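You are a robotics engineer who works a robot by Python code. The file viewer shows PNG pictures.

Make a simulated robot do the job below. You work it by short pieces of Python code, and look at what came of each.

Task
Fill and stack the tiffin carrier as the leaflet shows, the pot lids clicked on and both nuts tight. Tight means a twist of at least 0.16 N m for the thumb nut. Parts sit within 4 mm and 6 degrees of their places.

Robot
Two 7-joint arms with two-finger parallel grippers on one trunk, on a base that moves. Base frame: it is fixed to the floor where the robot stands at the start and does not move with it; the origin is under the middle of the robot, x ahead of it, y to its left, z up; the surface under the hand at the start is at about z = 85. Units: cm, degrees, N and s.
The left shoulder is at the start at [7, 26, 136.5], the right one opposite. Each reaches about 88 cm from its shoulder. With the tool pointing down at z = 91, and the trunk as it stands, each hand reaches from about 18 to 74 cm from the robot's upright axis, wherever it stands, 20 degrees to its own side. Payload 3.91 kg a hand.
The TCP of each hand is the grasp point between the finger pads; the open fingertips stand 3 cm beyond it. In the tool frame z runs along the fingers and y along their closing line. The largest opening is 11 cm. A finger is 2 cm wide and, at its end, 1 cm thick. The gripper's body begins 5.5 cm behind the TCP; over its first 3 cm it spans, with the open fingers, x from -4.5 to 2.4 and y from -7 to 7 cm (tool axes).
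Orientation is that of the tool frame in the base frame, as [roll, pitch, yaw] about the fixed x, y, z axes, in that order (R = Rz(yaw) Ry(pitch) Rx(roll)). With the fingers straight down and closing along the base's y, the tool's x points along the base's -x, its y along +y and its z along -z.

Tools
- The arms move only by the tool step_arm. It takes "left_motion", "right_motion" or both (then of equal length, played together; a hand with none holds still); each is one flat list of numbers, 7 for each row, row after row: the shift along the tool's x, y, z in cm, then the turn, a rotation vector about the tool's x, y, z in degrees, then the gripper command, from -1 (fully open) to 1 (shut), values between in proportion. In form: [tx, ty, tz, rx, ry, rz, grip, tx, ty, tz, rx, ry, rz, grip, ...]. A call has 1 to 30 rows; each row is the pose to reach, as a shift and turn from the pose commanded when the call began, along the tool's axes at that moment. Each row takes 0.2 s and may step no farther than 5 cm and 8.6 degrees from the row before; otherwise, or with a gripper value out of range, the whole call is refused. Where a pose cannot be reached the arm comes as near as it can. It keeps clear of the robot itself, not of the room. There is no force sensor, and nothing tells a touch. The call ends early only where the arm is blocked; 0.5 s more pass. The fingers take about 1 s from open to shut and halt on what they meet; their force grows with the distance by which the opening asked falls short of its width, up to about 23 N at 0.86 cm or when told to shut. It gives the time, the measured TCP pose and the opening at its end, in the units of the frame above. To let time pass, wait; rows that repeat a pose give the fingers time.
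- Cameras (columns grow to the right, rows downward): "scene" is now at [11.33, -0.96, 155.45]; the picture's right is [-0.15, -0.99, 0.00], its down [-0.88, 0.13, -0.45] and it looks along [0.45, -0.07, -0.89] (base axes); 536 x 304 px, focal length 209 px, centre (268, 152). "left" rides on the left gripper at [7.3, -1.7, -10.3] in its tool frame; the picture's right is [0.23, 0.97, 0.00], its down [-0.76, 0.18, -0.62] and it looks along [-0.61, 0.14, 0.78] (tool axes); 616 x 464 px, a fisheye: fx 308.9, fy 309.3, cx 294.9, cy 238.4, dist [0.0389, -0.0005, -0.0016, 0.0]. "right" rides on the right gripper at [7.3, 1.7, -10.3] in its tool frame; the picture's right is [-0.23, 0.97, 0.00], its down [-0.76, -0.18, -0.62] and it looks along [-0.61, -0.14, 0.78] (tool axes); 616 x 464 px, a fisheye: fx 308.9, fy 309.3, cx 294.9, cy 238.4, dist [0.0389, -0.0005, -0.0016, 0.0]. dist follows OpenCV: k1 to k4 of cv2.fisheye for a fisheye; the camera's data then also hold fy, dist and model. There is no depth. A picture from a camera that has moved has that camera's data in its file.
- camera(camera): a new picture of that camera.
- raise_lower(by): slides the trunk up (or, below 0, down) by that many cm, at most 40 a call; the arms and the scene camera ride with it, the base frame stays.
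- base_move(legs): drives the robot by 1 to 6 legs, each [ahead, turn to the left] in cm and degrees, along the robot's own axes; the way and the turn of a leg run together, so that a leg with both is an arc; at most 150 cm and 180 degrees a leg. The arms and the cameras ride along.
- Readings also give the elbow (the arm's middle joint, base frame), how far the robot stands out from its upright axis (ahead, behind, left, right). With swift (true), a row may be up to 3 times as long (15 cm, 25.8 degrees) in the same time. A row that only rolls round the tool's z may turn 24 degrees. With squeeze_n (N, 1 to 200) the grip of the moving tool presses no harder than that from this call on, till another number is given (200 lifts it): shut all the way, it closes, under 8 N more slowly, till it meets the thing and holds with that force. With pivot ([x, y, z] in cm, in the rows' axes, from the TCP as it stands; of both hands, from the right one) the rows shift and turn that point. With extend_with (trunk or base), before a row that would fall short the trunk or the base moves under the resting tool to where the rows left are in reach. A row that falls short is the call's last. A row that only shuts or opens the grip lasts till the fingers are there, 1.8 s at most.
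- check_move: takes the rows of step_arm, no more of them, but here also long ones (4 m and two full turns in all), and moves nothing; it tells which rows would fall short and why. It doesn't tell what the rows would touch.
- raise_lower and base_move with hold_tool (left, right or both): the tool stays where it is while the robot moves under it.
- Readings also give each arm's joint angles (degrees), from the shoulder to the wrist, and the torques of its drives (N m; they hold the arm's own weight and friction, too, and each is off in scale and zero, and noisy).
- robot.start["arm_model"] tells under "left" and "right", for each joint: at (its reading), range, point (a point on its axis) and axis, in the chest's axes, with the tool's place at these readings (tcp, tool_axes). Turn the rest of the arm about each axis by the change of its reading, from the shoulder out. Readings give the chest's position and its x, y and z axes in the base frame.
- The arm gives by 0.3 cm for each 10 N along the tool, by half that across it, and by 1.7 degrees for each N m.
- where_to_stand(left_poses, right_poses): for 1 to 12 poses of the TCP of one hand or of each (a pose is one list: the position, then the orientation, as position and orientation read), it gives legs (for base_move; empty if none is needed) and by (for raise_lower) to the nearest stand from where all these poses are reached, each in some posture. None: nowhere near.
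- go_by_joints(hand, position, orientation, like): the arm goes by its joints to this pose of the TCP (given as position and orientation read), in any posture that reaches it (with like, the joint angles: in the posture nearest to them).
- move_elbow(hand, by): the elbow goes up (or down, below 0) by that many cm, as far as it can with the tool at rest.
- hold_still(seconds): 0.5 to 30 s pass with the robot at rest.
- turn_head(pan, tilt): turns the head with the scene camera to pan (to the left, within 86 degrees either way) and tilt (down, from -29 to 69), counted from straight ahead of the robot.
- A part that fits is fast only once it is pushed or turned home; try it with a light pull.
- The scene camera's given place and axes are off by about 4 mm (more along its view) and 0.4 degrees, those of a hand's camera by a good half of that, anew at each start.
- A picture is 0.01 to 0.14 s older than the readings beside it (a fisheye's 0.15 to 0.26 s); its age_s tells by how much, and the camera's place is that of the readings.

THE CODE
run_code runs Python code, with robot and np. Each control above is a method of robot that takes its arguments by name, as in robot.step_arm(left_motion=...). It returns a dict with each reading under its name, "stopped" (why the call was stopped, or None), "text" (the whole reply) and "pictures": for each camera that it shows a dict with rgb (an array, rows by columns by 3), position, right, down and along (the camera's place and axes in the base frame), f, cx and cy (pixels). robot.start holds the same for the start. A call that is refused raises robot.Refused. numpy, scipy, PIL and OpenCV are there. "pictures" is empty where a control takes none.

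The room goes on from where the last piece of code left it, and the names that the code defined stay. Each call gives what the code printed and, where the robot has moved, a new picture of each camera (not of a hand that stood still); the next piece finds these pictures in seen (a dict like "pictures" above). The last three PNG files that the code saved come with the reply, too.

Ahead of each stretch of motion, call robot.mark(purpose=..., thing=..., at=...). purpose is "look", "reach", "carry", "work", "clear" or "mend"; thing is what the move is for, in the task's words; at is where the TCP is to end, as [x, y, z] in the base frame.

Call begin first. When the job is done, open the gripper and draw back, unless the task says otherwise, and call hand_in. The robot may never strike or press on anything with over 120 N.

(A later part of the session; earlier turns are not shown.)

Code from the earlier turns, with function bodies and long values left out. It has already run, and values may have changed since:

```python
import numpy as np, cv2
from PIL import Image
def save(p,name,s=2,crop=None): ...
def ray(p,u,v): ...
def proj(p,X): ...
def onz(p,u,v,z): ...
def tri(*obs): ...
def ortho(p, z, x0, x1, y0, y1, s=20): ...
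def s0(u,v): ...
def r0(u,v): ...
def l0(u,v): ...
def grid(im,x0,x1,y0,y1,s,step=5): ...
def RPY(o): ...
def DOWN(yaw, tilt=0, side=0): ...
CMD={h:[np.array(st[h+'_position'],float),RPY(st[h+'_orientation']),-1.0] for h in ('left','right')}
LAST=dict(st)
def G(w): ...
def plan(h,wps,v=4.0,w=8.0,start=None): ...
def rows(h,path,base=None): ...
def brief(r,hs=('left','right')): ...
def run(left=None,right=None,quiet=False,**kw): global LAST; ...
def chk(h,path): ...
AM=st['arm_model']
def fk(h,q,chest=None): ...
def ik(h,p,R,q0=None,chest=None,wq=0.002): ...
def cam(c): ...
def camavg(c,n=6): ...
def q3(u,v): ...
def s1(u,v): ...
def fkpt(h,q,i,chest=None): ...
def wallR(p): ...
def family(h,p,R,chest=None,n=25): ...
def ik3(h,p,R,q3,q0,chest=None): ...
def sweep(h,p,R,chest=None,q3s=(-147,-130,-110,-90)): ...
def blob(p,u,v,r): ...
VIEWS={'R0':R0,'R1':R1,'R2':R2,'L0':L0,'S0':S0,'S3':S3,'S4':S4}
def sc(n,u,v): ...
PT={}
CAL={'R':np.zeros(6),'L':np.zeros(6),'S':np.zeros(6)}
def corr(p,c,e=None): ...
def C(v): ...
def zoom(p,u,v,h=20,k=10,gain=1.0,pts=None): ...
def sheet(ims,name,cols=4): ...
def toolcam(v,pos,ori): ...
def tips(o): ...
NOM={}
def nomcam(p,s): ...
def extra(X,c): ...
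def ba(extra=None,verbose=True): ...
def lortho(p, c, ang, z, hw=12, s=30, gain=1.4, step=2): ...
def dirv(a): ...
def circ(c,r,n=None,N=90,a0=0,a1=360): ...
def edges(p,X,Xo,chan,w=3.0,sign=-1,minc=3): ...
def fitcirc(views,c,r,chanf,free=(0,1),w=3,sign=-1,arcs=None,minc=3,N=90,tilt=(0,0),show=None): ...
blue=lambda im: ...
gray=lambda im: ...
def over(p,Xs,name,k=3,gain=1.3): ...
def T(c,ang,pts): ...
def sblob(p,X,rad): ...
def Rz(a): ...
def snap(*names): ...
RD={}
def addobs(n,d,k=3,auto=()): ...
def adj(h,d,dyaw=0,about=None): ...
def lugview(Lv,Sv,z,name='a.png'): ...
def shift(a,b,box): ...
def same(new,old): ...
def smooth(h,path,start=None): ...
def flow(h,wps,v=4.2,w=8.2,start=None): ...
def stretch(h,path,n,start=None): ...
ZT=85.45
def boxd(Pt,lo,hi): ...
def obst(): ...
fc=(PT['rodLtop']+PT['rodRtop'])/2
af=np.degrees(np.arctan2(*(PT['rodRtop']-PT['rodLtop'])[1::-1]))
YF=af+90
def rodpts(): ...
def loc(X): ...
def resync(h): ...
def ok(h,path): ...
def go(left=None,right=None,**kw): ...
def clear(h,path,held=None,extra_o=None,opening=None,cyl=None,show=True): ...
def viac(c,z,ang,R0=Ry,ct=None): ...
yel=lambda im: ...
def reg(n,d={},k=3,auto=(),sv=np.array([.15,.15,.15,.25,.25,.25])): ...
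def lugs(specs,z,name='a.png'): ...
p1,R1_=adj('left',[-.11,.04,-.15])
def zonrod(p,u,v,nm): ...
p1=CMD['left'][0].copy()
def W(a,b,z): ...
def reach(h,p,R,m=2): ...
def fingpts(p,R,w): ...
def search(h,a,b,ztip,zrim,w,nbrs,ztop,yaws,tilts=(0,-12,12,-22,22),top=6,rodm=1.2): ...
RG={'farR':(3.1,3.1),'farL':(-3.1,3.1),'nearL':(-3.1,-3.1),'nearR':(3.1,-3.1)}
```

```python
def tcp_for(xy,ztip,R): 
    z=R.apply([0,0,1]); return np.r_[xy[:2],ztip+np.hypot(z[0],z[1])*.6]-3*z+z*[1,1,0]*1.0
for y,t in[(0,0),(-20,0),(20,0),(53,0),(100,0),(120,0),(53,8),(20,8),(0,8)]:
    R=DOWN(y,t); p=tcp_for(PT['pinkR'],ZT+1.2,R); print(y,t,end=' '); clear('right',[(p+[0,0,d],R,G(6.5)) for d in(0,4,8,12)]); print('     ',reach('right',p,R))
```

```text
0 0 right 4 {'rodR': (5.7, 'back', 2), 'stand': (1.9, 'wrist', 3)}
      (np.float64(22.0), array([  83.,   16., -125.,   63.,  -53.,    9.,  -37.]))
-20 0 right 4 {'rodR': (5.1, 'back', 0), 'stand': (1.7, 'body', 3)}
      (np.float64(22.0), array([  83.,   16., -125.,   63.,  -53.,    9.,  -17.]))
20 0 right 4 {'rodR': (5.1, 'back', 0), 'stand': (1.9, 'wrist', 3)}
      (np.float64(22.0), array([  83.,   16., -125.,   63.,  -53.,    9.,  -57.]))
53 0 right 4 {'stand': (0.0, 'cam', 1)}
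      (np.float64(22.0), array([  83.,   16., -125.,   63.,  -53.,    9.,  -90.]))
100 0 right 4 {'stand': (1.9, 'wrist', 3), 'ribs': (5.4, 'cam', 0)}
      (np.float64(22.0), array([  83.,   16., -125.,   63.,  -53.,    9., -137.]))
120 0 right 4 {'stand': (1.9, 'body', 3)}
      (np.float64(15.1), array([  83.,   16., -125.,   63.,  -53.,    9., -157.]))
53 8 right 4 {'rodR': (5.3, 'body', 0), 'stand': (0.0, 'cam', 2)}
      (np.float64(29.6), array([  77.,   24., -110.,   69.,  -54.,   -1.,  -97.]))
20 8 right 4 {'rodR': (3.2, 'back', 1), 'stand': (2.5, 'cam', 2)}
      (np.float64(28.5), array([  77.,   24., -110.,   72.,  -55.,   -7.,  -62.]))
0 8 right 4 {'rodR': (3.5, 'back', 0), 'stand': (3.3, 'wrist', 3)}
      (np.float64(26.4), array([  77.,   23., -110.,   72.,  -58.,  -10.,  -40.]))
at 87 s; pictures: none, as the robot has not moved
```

```python
p1=CMD['left'][0].copy()
robot.mark(purpose="clear", thing="yellow tier", at=list(p1+[0,0,14]))
go(left=plan('left',[(None,None,2.6)]),quiet=True)
RpL=DOWN(-100); ppL=tcp_for(PT['pinkL'],ZT+1.2,RpL)
RpR=DOWN(5,5); ppR=tcp_for(PT['pinkR'],ZT+1.2,RpR)
pl=flow('left',[(p1+[0,0,5],None,None,2.5),(p1+[-1,2,14],DOWN(-94,25)),([49,8,110],DOWN(-96,12),5),([46.5,33,101],DOWN(-100,0),6.5),(ppL+[0,0,6],RpL)])
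pr=flow('right',[([58.5,-28,102],DOWN(15,0),7),(ppR+[0,0,6],RpR,6.5)],v=2.2,w=5)
pr=[tuple(CMD['right'])]*(len(pl)-len(pr))+pr
clear('left',pl); clear('right',pr)
robot.mark(purpose="reach", thing="pink cakes", at=list(ppL))
r=go(left=pl,right=pr); snap('L19','R16','S21')
pink=lambda im: im[...,0]-im[...,1]
for v,nm in(('L19','pinkL'),('R16','pinkR')):
    p=C(v); u,w=blob(VIEWS[v],*proj(p,PT[nm]),1.15*309/np.linalg.norm(PT[nm]-p['position'])); print(v,(onz(p,u,w,88.31)-PT[nm]).round(2))
sheet([lortho(C('L19'),PT['pinkL'],0,88.31,hw=5,s=50,step=1),lortho(C('R16'),PT['pinkR'],0,88.31,hw=5,s=50,step=1),zoom(VIEWS['S21'],288,172,h=50,k=5,gain=1.4)],'a.png',3)
```

```text
left 21 {'rodL': (3.8, 'fing', 8), 'stand': (3.8, 'wrist', 0)}
right 21 {'rodR': (4.3, 'back', 18), 'stand': (3.2, 'wrist', 20)}
left t 93.5 pos [46.65, 37.12, 95.5] ori [179.9, -0.3, -99.8] open 6.52 err [ 0.16 -0.08 -0.15] q [92.2, 48.2, -124.6, 104.0, -57.3, -5.9, -136.2]
right t 93.5 pos [59.55, -22.66, 95.75] ori [179.9, -5.3, 4.9] open 6.54 err [-0.16  0.1   0.06] q [89.5, 21.9, -121.0, 79.0, -56.2, 0.9, -36.1]
L19 [-0.24  0.18  0.  ]
R16 [-0.13  0.22 -0.  ]
at 94 s; pictures: scene, right, left, a.png
```

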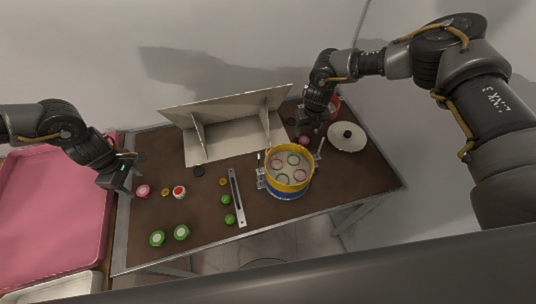

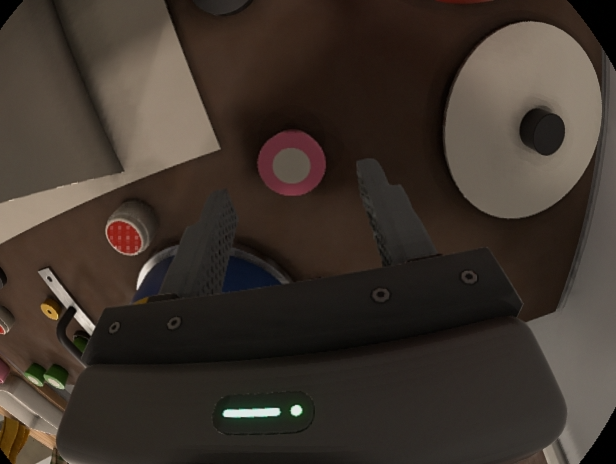

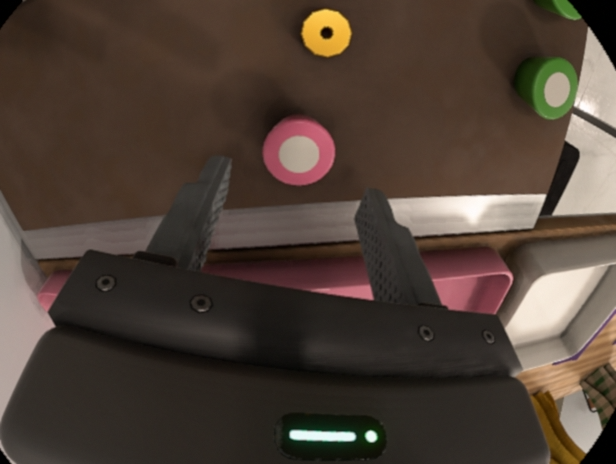

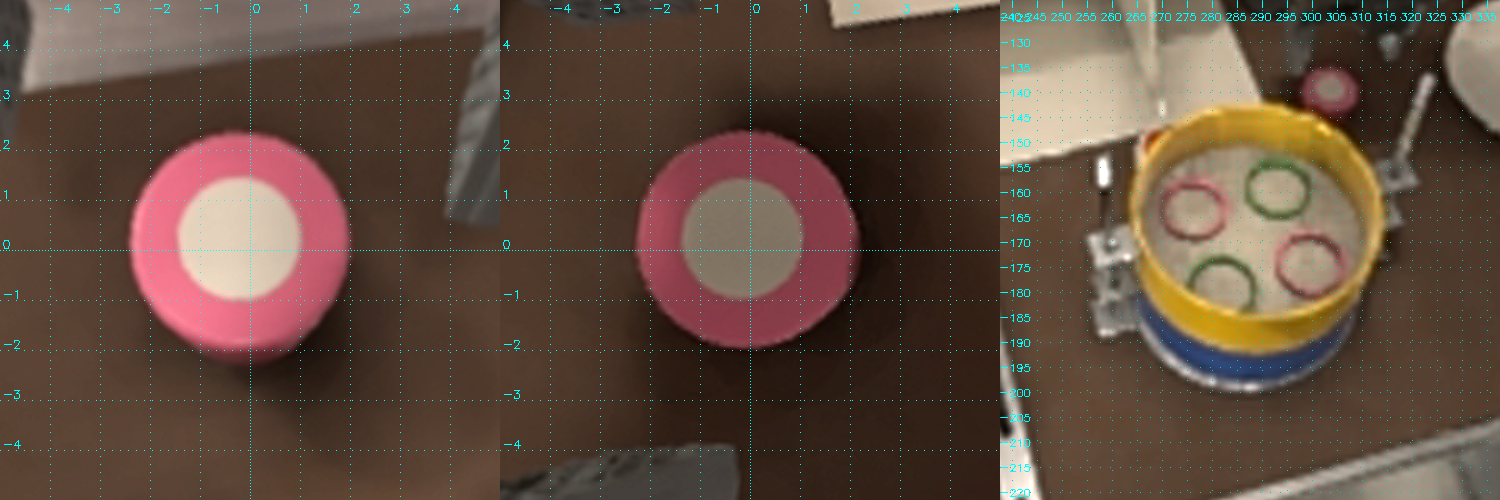

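```python
CP={}
def snap(*names):
    for n in names:
        VIEWS[n]=camavg({'R':'right','L':'left','S':'scene'}[n[0]],6); RD[n]=LAST
        if n[0]!='S': CP[n]=list(CMD['right' if n[0]=='R' else 'left'])
CP['L19']=list(CMD['left']); CP['R16']=list(CMD['right'])
def CC(n):
    q=corr(NOM[n[0]],CAL[n[0]]); p,R,_=CP[n]; q['position']=p+R.apply(q['position'])
    for k in('right','down','along'): q[k]=R.apply(q[k])
    q['rgb']=VIEWS[n]['rgb']; return q
def top(n,X,rad):
    p=CC(n); u,w=blob(VIEWS[n],*proj(p,X),rad*309/np.linalg.norm(X-p['position'])); return onz(p,u,w,X[2])
a=top('L19',PT['pinkL'],1.2); b=top('R16',PT['pinkR'],1.2); print((a-PT['pinkL']).round(2),(b-PT['pinkR']).round(2))
ppL=tcp_for(a,ZT+1.2,RpL); ppR=tcp_for(b,ZT+1.2,RpR)
go(left=flow('left',[(ppL,RpL,6)],v=2.2),right=flow('right',[(ppR,RpR,6)],v=2.2),quiet=True)
r=go(left=plan('left',[(None,None,0)]),right=plan('right',[(None,None,0)]),squeeze_n=12)
snap('L20','R17')
for n,X in(('L20',a),('R17',b)):
    t=top(n,X,1.2); print(n,(t-X).round(2),CP[n][1].inv().apply(t-CP[n][0]).round(2))
```

```text
[-0.16  0.09  0.  ] [-0.12  0.3   0.  ]
left t 96.6 pos [46.3, 37.16, 89.71] ori [179.9, -0.4, -99.8] open 4.25 err [-0.03 -0.13  0.06] q [84.0, 45.7, -125.0, 97.4, -51.2, -8.5, -139.9]
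right t 96.6 pos [59.52, -22.38, 89.74] ori [179.8, -5.0, 4.9] open 4.27 err [-0.07  0.08  0.05] q [82.7, 19.1, -122.2, 71.2, -51.9, -0.1, -39.5]
L20 [0.01 0.37 0.  ] [-0.36  0.06  1.34]
R17 [0.04 0.02 0.  ] [ 0.09 -0.02  1.39]
at 97 s; pictures: scene, right, left
```

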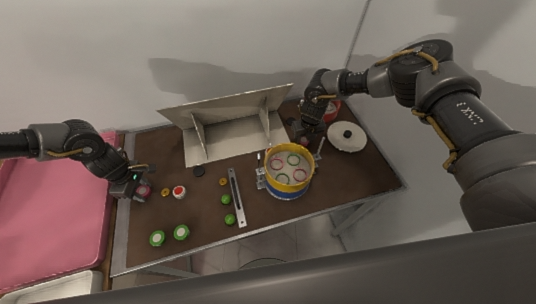

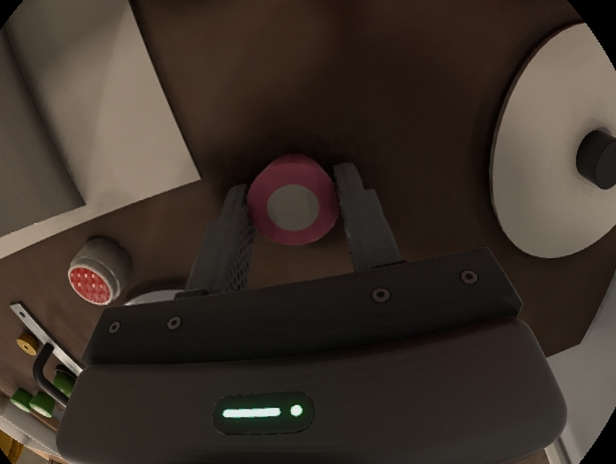

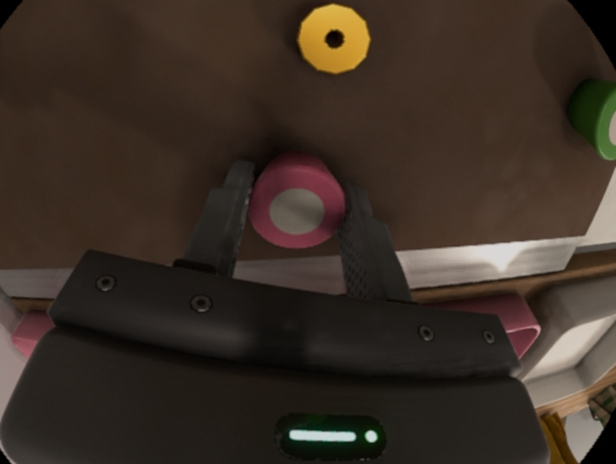

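```python
def inhand(n,X,rad,chan,arcs=None,free=(0,1,2),w=4,sign=-1,show=None):
    x,info=fitcirc([CC(n)],X,rad,chan,free=free,w=w,sign=sign,arcs=arcs,show=show,minc=1.5); Y=CP[n][1].inv().apply(x[:3]-CP[n][0]); print(n,x[:4],info,'tool',Y.round(2)); return Y
white=lambda im: im[...,1]+im[...,2]
YL=inhand('L20',top('L20',a,1.2),2.14,pink,arcs=[[(20,140)]]); YR=inhand('R17',top('R17',b,1.2),2.14,pink,arcs=[[(125,245)]])
inhand('L20',top('L20',a,1.2),1.22,white); inhand('R17',top('R17',b,1.2),1.22,white)
Rn=DOWN(53,5); pn=tcp_for(W(3.1,-3.1,0),92.3+1.2,Rn)
pr=flow('right',[(ppR+[0,0,3],None,None,2),([58,-22,104],DOWN(8,5)),([54,-18,111.5],DOWN(18,5)),(pn+[1,.5,14.5],DOWN(45,5)),(pn+[0,0,6],Rn)])
CAKE=([-2.1,-2.1,1.3],[2.1,2.1,4.3])
clear('right',pr,CAKE,opening=4.3)
pl=flow('left',[(ppL+[0,0,3],None,None,2),([46,33,100],DOWN(-108)),([46,22,109],DOWN(-120))])
clear('left',pl,CAKE,opening=4.3); print(ok('right',pr),ok('left',pl))
```

```text
L20 [46.352 37.579 88.244  2.14 ] (90, 0.1, 1.0) tool [-0.29  0.03  1.41]
R17 [ 59.736 -22.409  88.2     2.14 ] (90, 0.1, 1.0) tool [ 0.02 -0.04  1.5 ]
L20 [46.339 37.585 88.314  1.22 ] (90, 0.1, 1.0) tool [-0.3   0.04  1.34]
R17 [ 59.66  -22.393  88.168   1.22 ] (90, 0.1, 1.0) tool [-0.05 -0.06  1.52]
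right 17 {'rodR': (1.7, 'body', 16), 'stand': (2.9, 'cam', 5)}
left 11 {}
True True
at 97 s; pictures: scene
```

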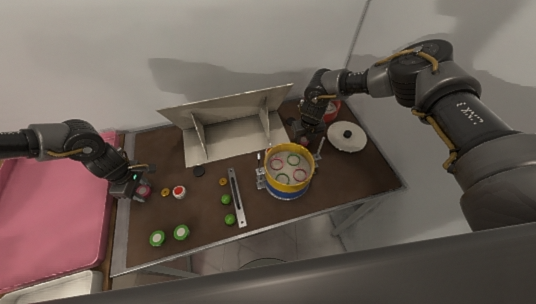

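```python
robot.mark(purpose="carry", thing="pink cake", at=list(pn))
r=go(right=pr,left=stretch('left',pl,len(pr))); snap('R18')
green=lambda im: im[...,1]-(im[...,0]+im[...,2])/2
def rings(n,z,which,r_=2.36,a=3.1):
    out={}
    for k,arc in which.items():
        ch=pink if k in('farL','nearR') else green
        x,info=fitcirc([CC(n)],W(*RG[k],z),r_,ch,free=(0,1),w=6,arcs=[[arc]] if arc else None); out[k]=x[:3]; print(k,loc(x[:3]),info)
    return out
Image.fromarray(lortho(CC('R18'),fc,af,92.85,hw=9,s=55,step=1,gain=1.5)).save('a.png'); print(loc(CC('R18')['position']))
```

```text
left t 101.2 pos [46.14, 22.1, 109.03] ori [-179.7, 0.1, -119.9] open 4.25 err [0.14 0.1  0.03] q [105.5, 31.4, -114.9, 118.4, -69.1, 3.8, -125.2]
right t 101.2 pos [42.57, -16.52, 102.43] ori [180.0, -4.9, 52.6] open 4.27 err [-0.    0.01 -0.11] q [96.9, 25.0, -117.3, 122.5, -62.2, -10.6, -48.7]
[ -0.18   2.76 113.73]
at 101 s; pictures: scene, right, left, a.png
```

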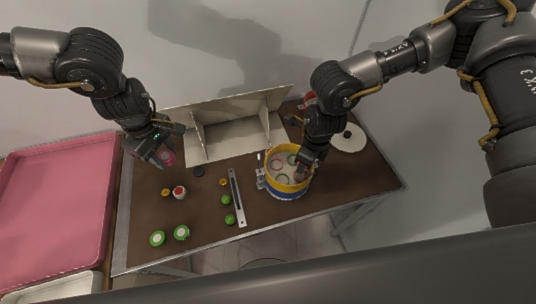

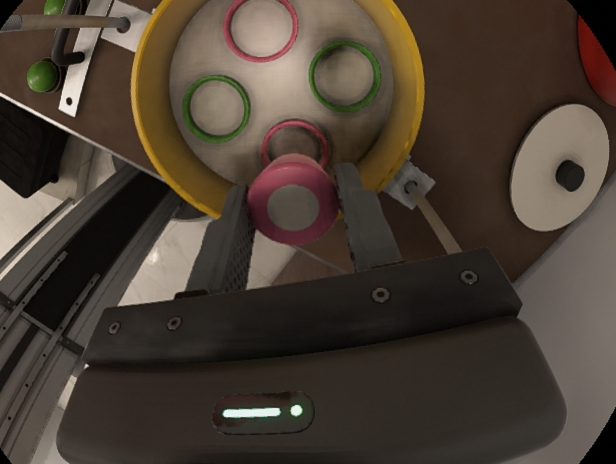

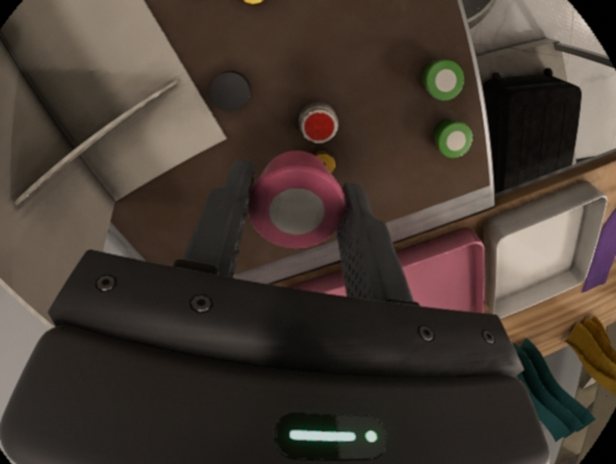

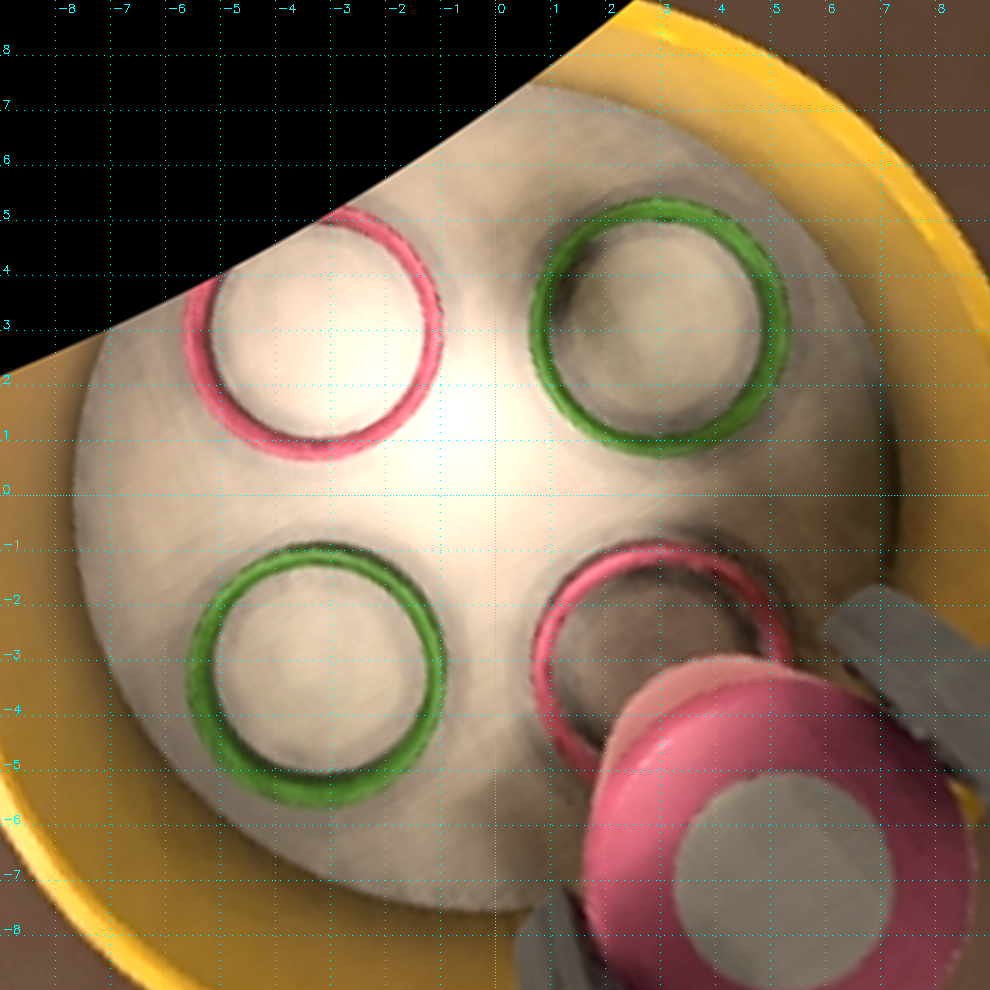

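```python
def placeat(h,Y,X):
    p,R,_=CMD[h]; return np.asarray(X,float)-R.apply(Y)
p1=placeat('right',[0,-.05,1.5],W(2.98,-3.2,95.2)); print(p1-pn)
go(right=flow('right',[(p1+[0,0,2.2],),(p1,None,None,1.1)],v=2))
robot.mark(purpose="clear", thing="pink cake", at=list(p1+[0,0,14]))
go(right=plan('right',[(None,None,5.1)]))
go(right=flow('right',[(p1+[0,0,2],None,None,2),(p1+[0,0,8],None,None,3)]),quiet=True)
snap('R19')
sheet([lortho(CC('R19'),fc,af,z,hw=9,s=45,step=1,gain=1.5) for z in(92.85,95.2)],'a.png',2)
```

```text
[-0.04962664  0.10956442  0.15341451]
right t 102.8 pos [42.65, -16.42, 96.59] ori [180.0, -4.9, 52.6] open 4.27 err [ 0.13 -0.   -0.1 ] q [89.8, 23.7, -120.7, 116.5, -58.0, -16.2, -54.1]
right t 103.3 pos [42.67, -16.41, 96.57] ori [-179.9, -4.9, 53.1] open 5.09 err [ 0.15  0.01 -0.12] q [89.8, 23.7, -120.7, 116.4, -57.9, -16.1, -54.7]
at 105 s; pictures: scene, right, a.png
```

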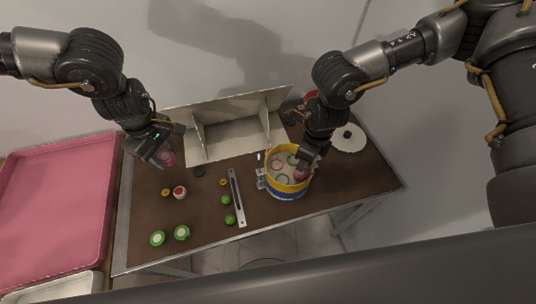

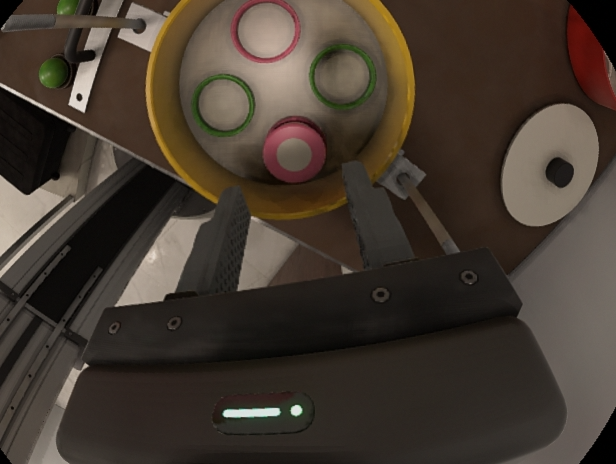

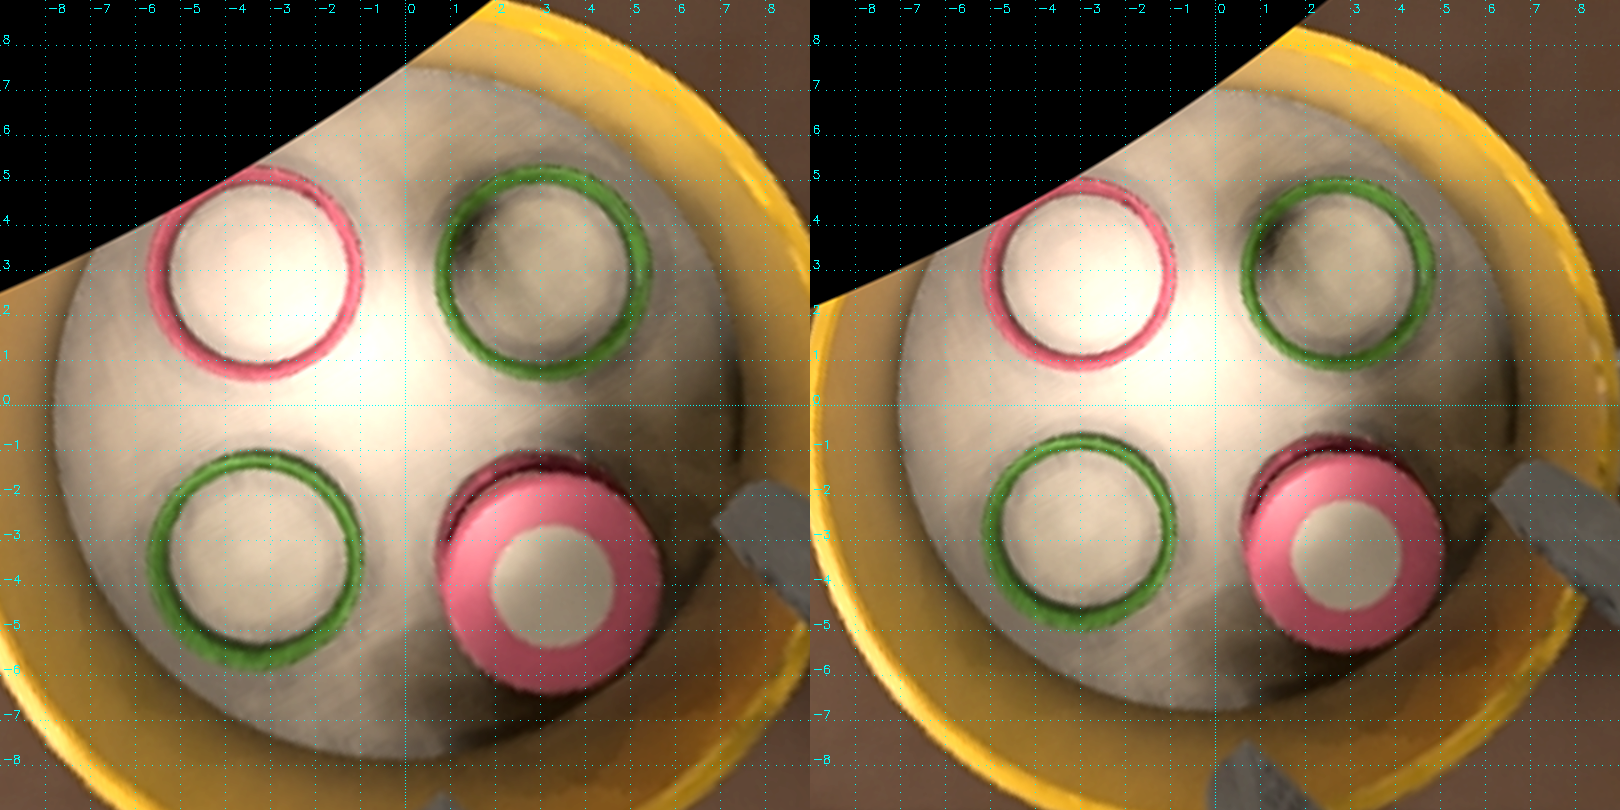

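```python
p0=CMD['right'][0]
pr=flow('right',[(p0+[.5,0,7.5],),([52,-23,112],DOWN(50,-4),4),([60,-31,108],DOWN(48,-8),3)])
clear('right',pr)
robot.mark(purpose="clear", thing="pink cake", at=[60,-31,108])
go(right=pr)
Rn=DOWN(-127,3); pn=tcp_for(W(-3.25,2.95,0),92.3+1.2,Rn)+Rn.apply([.3,0,0])
pl=flow('left',[([46.5,10,112.8],DOWN(-125,2)),(pn+[0,1.5,16],Rn),(pn+[0,0,6],Rn)])
clear('left',pl+plan('left',[(pn,)],start=pl[-1]),CAKE,opening=4.3)
robot.mark(purpose="carry", thing="pink cake", at=list(pn))
r=go(left=pl); snap('L21')
Image.fromarray(lortho(CC('L21'),fc,af,92.85,hw=9,s=55,step=1,gain=1.5)).save('a.png'); print(loc(CC('L21')['position']))
```

```text
right 10 {'rodR': (2.8, 'fing', 3), 'stand': (5.0, 'cam', 7)}
right t 107.1 pos [59.97, -31.06, 107.88] ori [179.9, 7.7, 48.0] open 2.95 err [-0.03 -0.06 -0.12] q [104.5, 22.7, -128.7, 74.0, -69.8, 22.0, -88.9]
left 15 {'rodL': (1.2, 'body', 13), 'rodR': (3.7, 'cam', 14)}
left t 110.1 pos [47.68, -9.61, 102.53] ori [180.0, -2.9, -126.7] open 4.25 err [ 0.02 -0.2  -0.01] q [95.0, -15.8, -115.0, 75.0, -63.0, 13.0, -123.9]
[  2.79  -0.58 112.88]
at 110 s; pictures: scene, right, left, a.png
```

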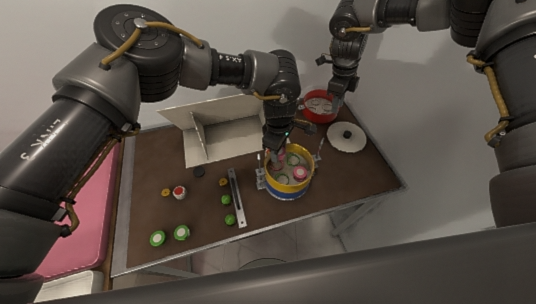

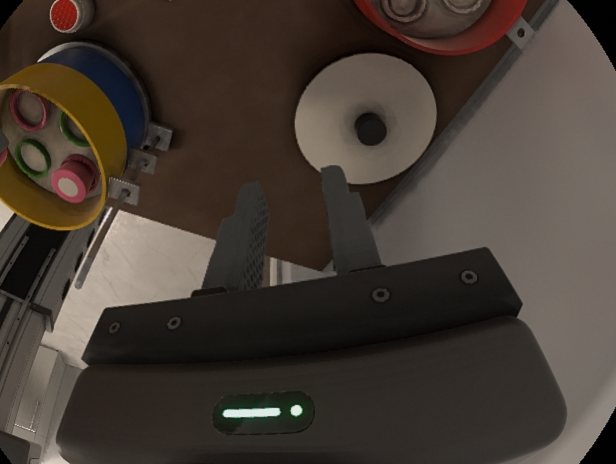

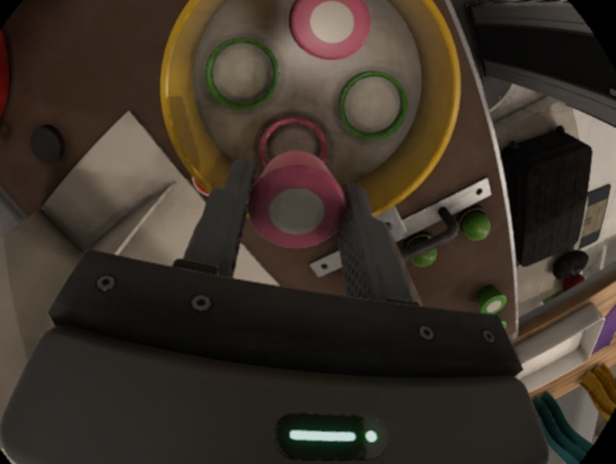

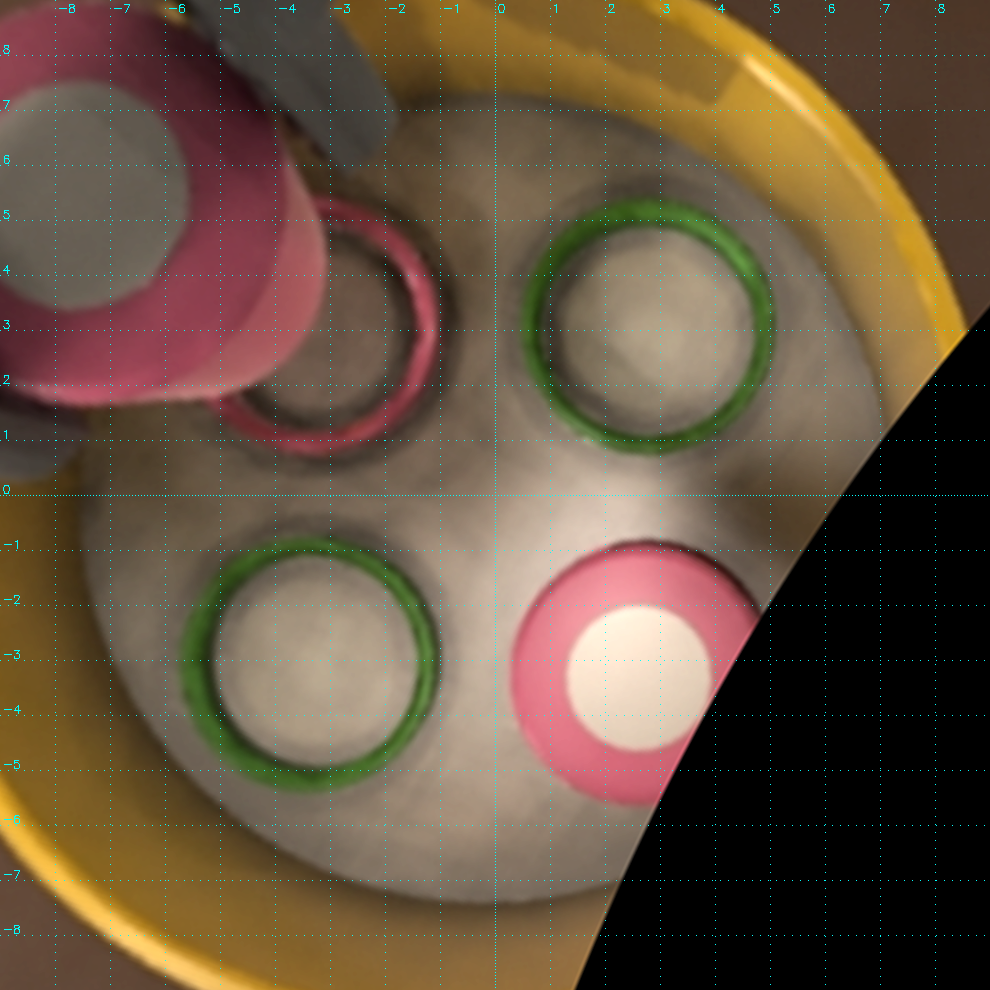

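```python
p1=placeat('left',[-.3,.03,1.38],W(-3.42,3.08,95.0)); print(p1-pn)
go(left=flow('left',[(p1+[0,0,2.2],),(p1,None,None,1.1)],v=2))
robot.mark(purpose="clear", thing="pink cake", at=list(p1+[0,0,14]))
go(left=plan('left',[(None,None,5.1)]))
Rg=DOWN(-85,16); pg=tcp_for(PT['green2'],ZT+1.2,Rg)
pl=flow('left',[(p1+[0,0,3],None,None,2),(p1+[0,0,15],DOWN(-122,5)),([42,6,110.5],DOWN(-105,10),6.5),([35,18,100],DOWN(-88,16)),(pg+[0,0,6],Rg)])
clear('left',pl)
robot.mark(purpose="reach", thing="green cake", at=list(pg))
r=go(left=pl); snap('L22','S22','R20')
g2=top('L22',PT['green2'],1.2); print((g2-PT['green2']).round(2))
reg('S22',auto=['nutA','nutB','barnear','barfar','pinkL'][:4])
sheet([lortho(C('S22'),fc,af,z,hw=9,s=35,step=1,gain=1.5) for z in(92.85,95.2)],'a.png',2)
```

```text
[ 0.1094059   0.14252599 -0.14918142]
left t 111.8 pos [47.97, -9.33, 96.45] ori [180.0, -3.0, -126.7] open 4.25 err [ 0.2  -0.06  0.06] q [88.4, -17.4, -120.0, 69.2, -59.2, 10.4, -127.0]
left t 112.6 pos [47.99, -9.36, 96.44] ori [180.0, -3.0, -127.2] open 5.11 err [ 0.22 -0.09  0.05] q [88.4, -17.5, -120.2, 69.0, -59.1, 10.6, -127.6]
left 18 {'rodL': (1.1, 'fing', 6), 'rodR': (3.7, 'cam', 0)}
left t 116.8 pos [30.57, 23.47, 95.44] ori [-179.8, -16.1, -84.9] open 6.53 err [-0.07 -0.12 -0.26] q [75.1, 51.0, -114.1, 136.2, -51.9, -29.7, -102.9]
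[-0.03  0.24  0.  ]
S22 [ 0.   -0.    0.   -0.05  0.03  0.06] res [0.3, 0.0, 0.0, 0.4]
at 117 s; pictures: scene, left, a.png
```

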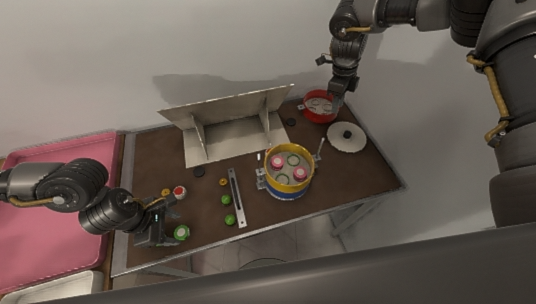

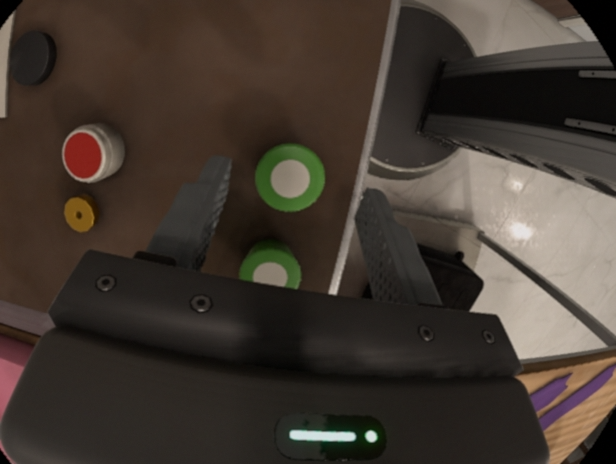

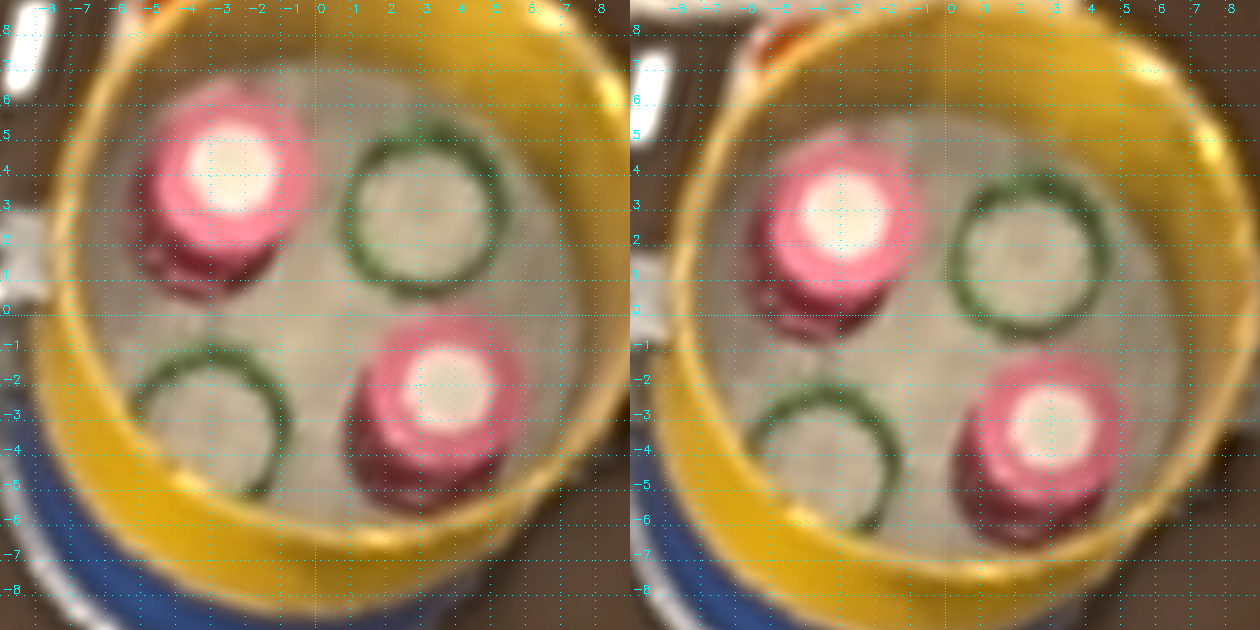

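```python
def safe(res,m=1.3):
    bad={k:v for k,v in res.items() if v[0]<m}
    if bad: raise RuntimeError(str(bad))
pg=tcp_for(g2,ZT+1.3,Rg)
go(left=flow('left',[(pg,Rg,6)],v=2.2),quiet=True)
r=go(left=plan('left',[(None,None,0)])); assert 3.9<r['left_opening']<4.5
snap('L23'); t=top('L23',g2,1.2); YG=inhand('L23',t,1.22,lambda im: im[...,0]+im[...,2]); hG=(CP['L23'][0]+CP['L23'][1].apply(YG))[2]-ZT
Rn=DOWN(-37,16); pn=W(2.85,3.05,95.1)-Rn.apply(YG)
pl=flow('left',[(pg+[0,0,3.5],None,None,2),([38,17,102],DOWN(-72,16)),([44,6,113],DOWN(-55,16)),([47,-6,113.5],DOWN(-42,16)),(pn+[-.3,.5,15.5],Rn),(pn+[0,0,6],Rn)])
safe(clear('left',pl+plan('left',[(pn,)],start=pl[-1]),CAKE,opening=4.3))
robot.mark(purpose="carry", thing="green cake", at=list(pn))
r=go(left=pl); snap('L24')
sheet([lortho(CC('L24'),fc,af,z,hw=9,s=45,step=1,gain=1.5) for z in(92.7,95.05)],'a.png',2); print(loc(CC('L24')['position']))
```

```text
left t 119.7 pos [30.66, 23.8, 89.68] ori [179.9, -16.1, -84.8] open 4.29 err [ 0.05 -0.03 -0.12] q [65.6, 50.8, -113.5, 126.9, -44.3, -31.4, -115.0]
L23 [30.618 23.325 88.342  1.22 ] (90, 0.09, 1.0) tool [0.08 0.03 1.54]
left 23 {'rodL': (1.6, 'held', 12), 'rodR': (3.0, 'body', 22)}
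left t 124.4 pos [48.45, -15.03, 102.66] ori [180.0, -16.3, -37.2] open 4.29 err [ 0.1  -0.07  0.1 ] q [91.4, -17.8, -109.3, 77.7, -62.6, -8.6, -31.2]
[  4.1    6.86 114.11]
at 124 s; pictures: scene, left, a.png
```

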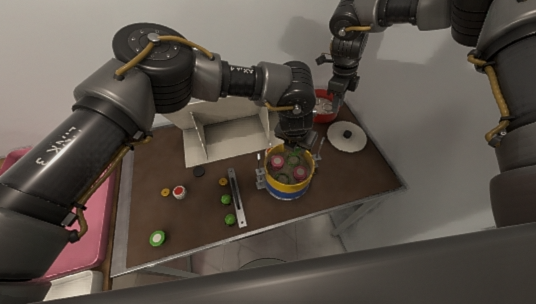

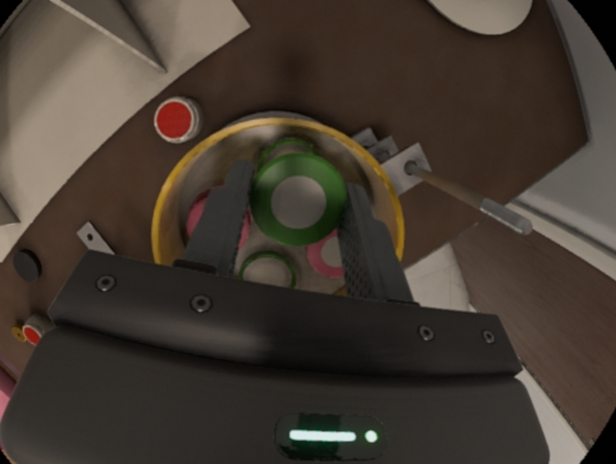

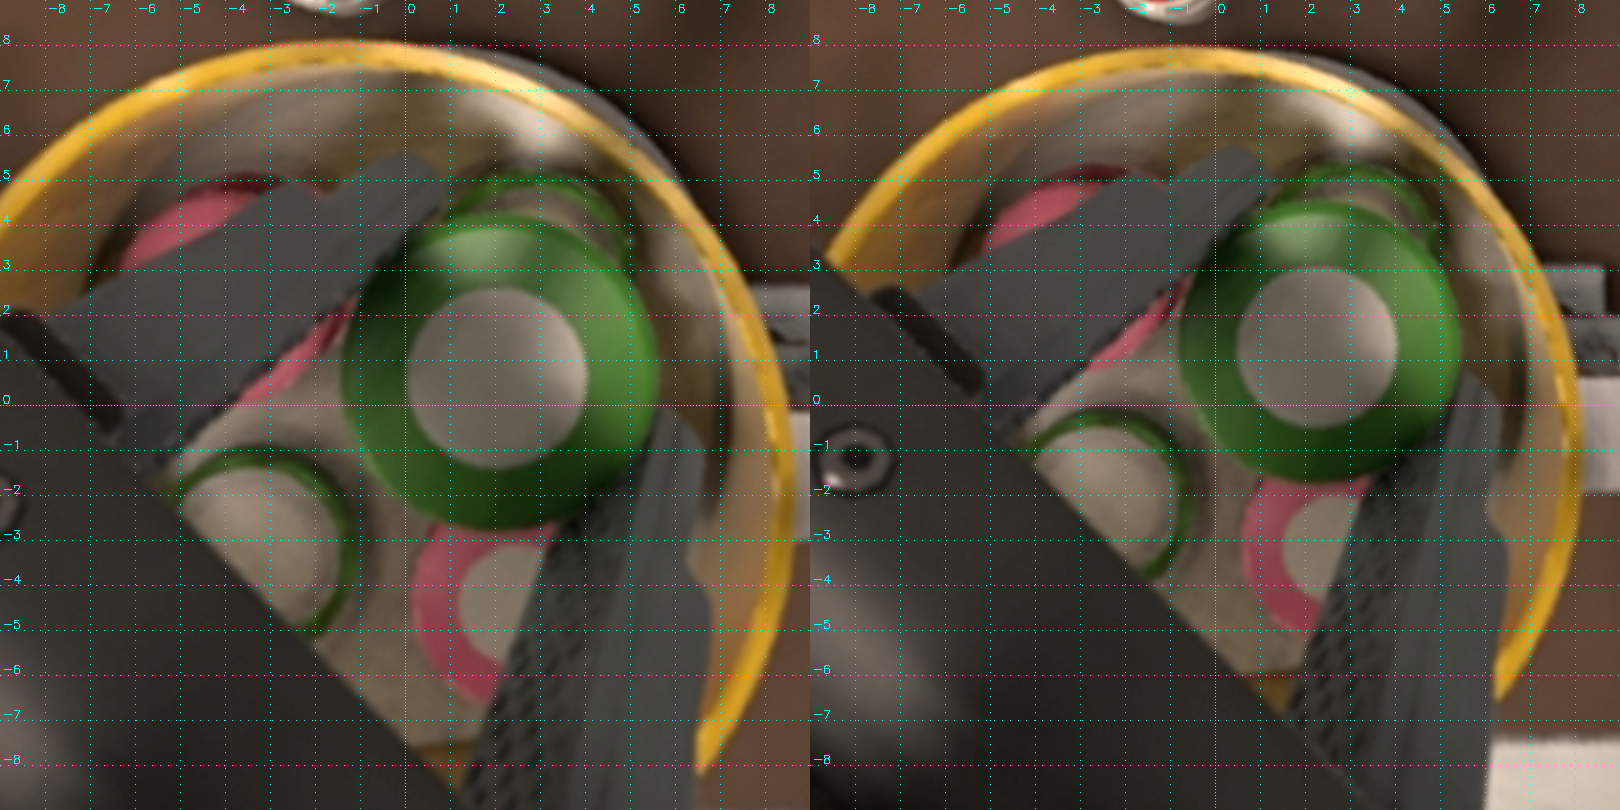

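```python
x,info=fitcirc([CC('L24')],W(-.2,-.1,97.1),8,yel,free=(0,1,2),arcs=[[(-100,125)]],w=6); print(loc(x[:3]),info)
x2,info=fitcirc([CC('L24')],W(-3.35,-3.25,92.7),2.34,green,free=(0,1),arcs=[[(-100,30)]],w=4); print(loc(x2[:3]),info)
c=loc(x[:3]); tgt=(c[:2]+3.11+loc(x2[:3])[:2]+6.22)/2; print(tgt)
assert np.linalg.norm(tgt-[2.85,3.0])<.4
p1=placeat('left',YG,W(*tgt,x[2]-4.72+2.85+.08)); print(p1-pn)
```

```text
[-0.25 -0.15 97.1 ] (69, 0.11, 1.0)
[-3.41 -3.4  92.7 ] (85, 0.1, 1.0)
[2.835 2.89 ]
[-0.16052646 -0.00750038  0.212     ]
at 124 s; pictures: none, as the robot has not moved
```

```python
p1=placeat('left',YG,W(*tgt,95.15))
go(left=flow('left',[(p1+[0,0,2.2],),(p1,None,None,1.1)],v=2))
robot.mark(purpose="clear", thing="green cake", at=list(p1+[0,0,14]))
go(left=plan('left',[(None,None,5.1)]))
Rg=DOWN(-80,5); pg=tcp_for(PT['green1']+[0,.2,0],ZT+1.2,Rg)
pl=flow('left',[(p1+[0,0,3],None,None,2),(p1+[-.5,.5,15.5],DOWN(-39,15)),([43,5,111.5],DOWN(-55,10),6.5),([37,22,101],DOWN(-75,5)),(pg+[0,0,6],Rg)])
safe(clear('left',pl))
robot.mark(purpose="reach", thing="green cake", at=list(pg))
r=go(left=pl); snap('L25','S23')
g1=top('L25',PT['green1'],1.2); print((g1-PT['green1']).round(2))
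reg('S23',auto=['nutA','barnear','barfar'])
sheet([lortho(C('S23'),fc,af,z,hw=9,s=35,step=1,gain=1.5) for z in(92.85,95.2)],'a.png',2)
```

```text
left t 125.9 pos [48.34, -14.9, 96.61] ori [180.0, -16.3, -37.2] open 4.29 err [0.15 0.06 0.  ] q [84.7, -19.0, -114.1, 72.6, -57.9, -11.8, -34.9]
left t 126.6 pos [48.32, -14.91, 96.62] ori [180.0, -16.3, -37.2] open 5.09 err [0.13 0.05 0.01] q [84.7, -19.1, -114.1, 72.6, -57.9, -11.8, -34.9]
left 20 {'rodL': (2.6, 'fing', 8), 'rodR': (3.0, 'body', 0)}
left t 131.1 pos [29.95, 30.41, 95.65] ori [179.9, -5.3, -79.7] open 6.44 err [ 0.05 -0.03 -0.04] q [80.5, 54.3, -119.0, 137.3, -61.2, -29.8, -94.5]
[-0.14  0.25  0.  ]
S23 [-0.01 -0.    0.02 -0.01  0.02  0.06] res [0.1, 0.1, 0.1]
at 131 s; pictures: scene, left, a.png
```

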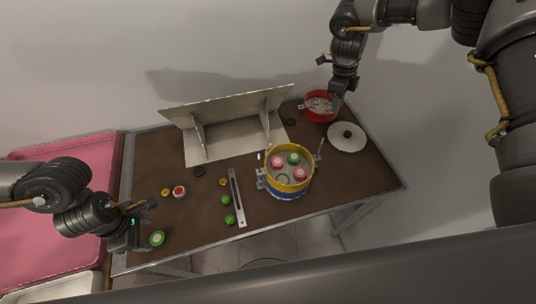

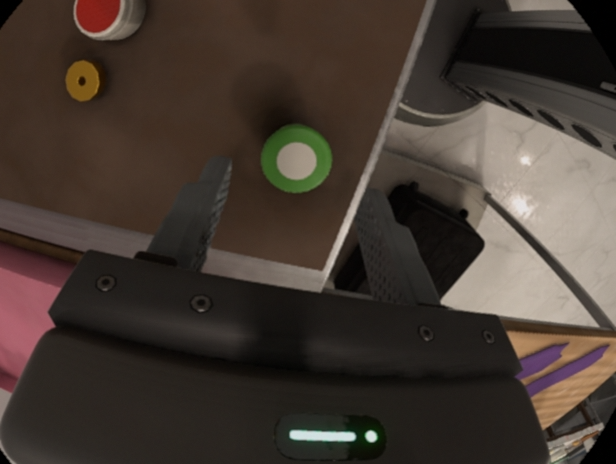

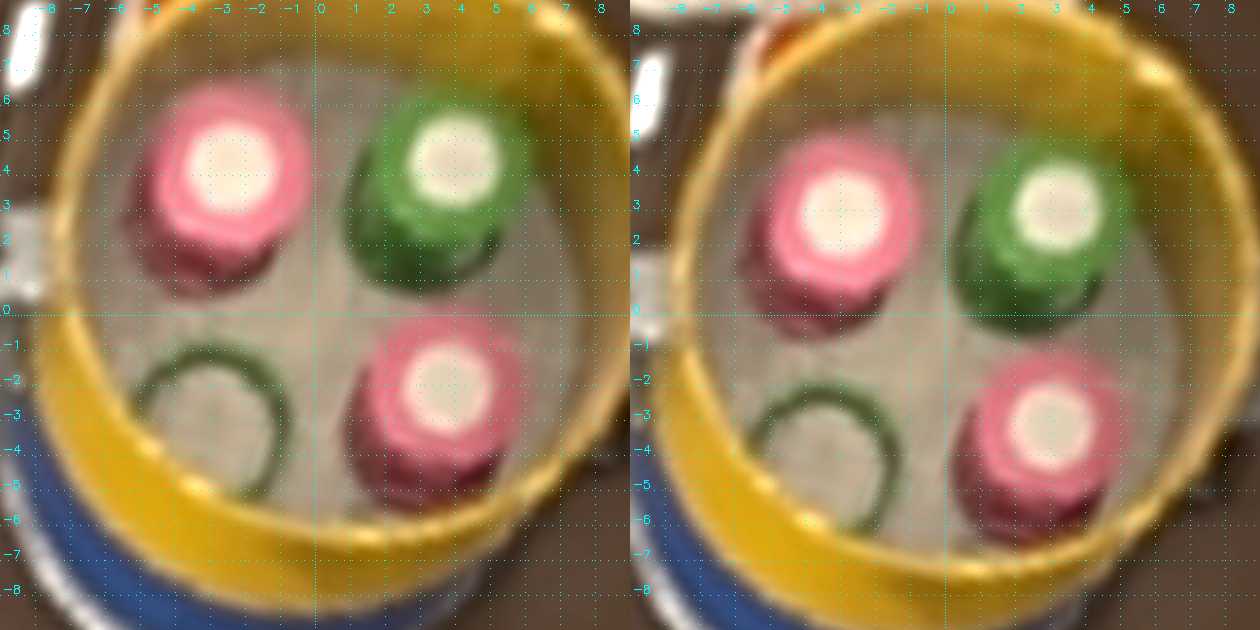

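```python
pg=tcp_for(g1,ZT+1.25,Rg)
go(left=flow('left',[(pg,Rg,6)],v=2.2),quiet=True)
r=go(left=plan('left',[(None,None,0)])); assert 3.9<r['left_opening']<4.5
snap('L26'); t=top('L26',g1,1.2); YG=inhand('L26',t,1.22,lambda im: im[...,0]+im[...,2])
Rn=DOWN(-37,5); pn=W(-3.38,-3.3,95.15)-Rn.apply(YG)
pl=flow('left',[(pg+[0,0,3.5],None,None,2),([37,21,101],DOWN(-70,5)),([39.5,6,112.6],DOWN(-52,5)),([40.5,-5,113],DOWN(-40,5)),(pn+[-.3,0,15.5],Rn),(pn+[0,0,6],Rn)])
safe(clear('left',pl+plan('left',[(pn,)],start=pl[-1]),CAKE,opening=4.3))
robot.mark(purpose="carry", thing="green cake", at=list(pn))
r=go(left=pl); snap('L27')
x,info=fitcirc([CC('L27')],W(-.2,-.1,97.1),8,yel,free=(0,1,2),arcs=[[(-120,60)]],w=6); print(loc(x[:3]),info)
sheet([lortho(CC('L27'),fc,af,z,hw=9,s=45,step=1,gain=1.5) for z in(x[2]-4.3,x[2]-1.95)],'a.png',2); print(loc(CC('L27')['position']))
```

```text
left t 134.0 pos [29.76, 30.41, 89.68] ori [179.8, -5.2, -79.9] open 4.23 err [-0.01 -0.08 -0.06] q [71.7, 52.9, -120.2, 128.2, -52.2, -34.0, -105.3]
L26 [29.764 30.315 88.404  1.22 ] (90, 0.1, 1.0) tool [0.05 0.03 1.35]
left 23 {'rodL': (1.2, 'wrist', 22)}
Traceback (most recent call last):
  File "code73", line 8, in <module>
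    safe(clear('left',pl+plan('left',[(pn,)],start=pl[-1]),CAKE,opening=4.3))
    ~~~~^^^^^^^^^^^^^^^^^^^^^^^^^^^^^^^^^^^^^^^^^^^^^^^^^^^^^^^^^^^^^^^^^^^^^
  File "code70", line 4, in safe
    if bad: raise RuntimeError(str(bad))
            ^^^^^^^^^^^^^^^^^^^^^^^^^^^^
RuntimeError: {'rodL': (1.2, 'wrist', 22)}
at 134 s; pictures: scene, left
```

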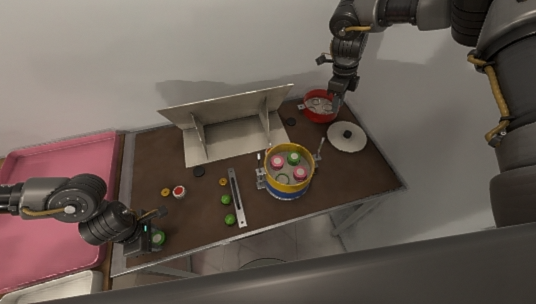

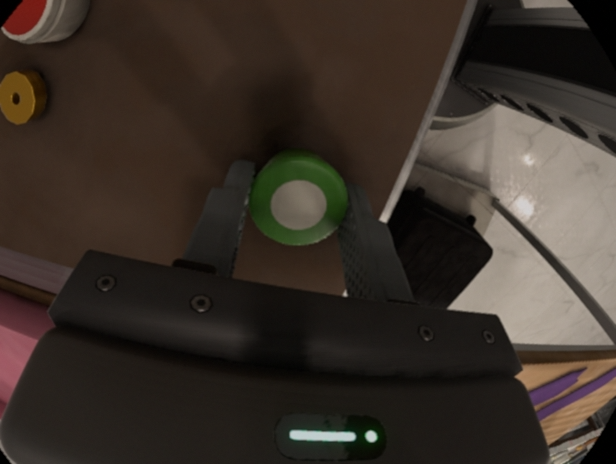

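```python
robot.mark(purpose="carry", thing="green cake", at=list(pn))
r=go(left=pl); snap('L27')
x,info=fitcirc([CC('L27')],W(-.2,-.1,97.1),8,yel,free=(0,1,2),arcs=[[(-120,60)]],w=6); print(loc(x[:3]),info)
sheet([lortho(CC('L27'),fc,af,z,hw=9,s=45,step=1,gain=1.5) for z in(x[2]-4.3,x[2]-1.95)],'a.png',2); print(loc(CC('L27')['position']))
```

```text
left t 138.9 pos [41.47, -9.89, 102.44] ori [180.0, -5.1, -37.0] open 4.23 err [ 0.01 -0.02 -0.05] q [95.5, -15.9, -112.5, 92.2, -64.2, -0.6, -18.9]
[-0.3  -0.28 97.39] (40, 0.09, 1.0)
[ -0.39   2.25 113.05]
at 139 s; pictures: scene, left, a.png
```

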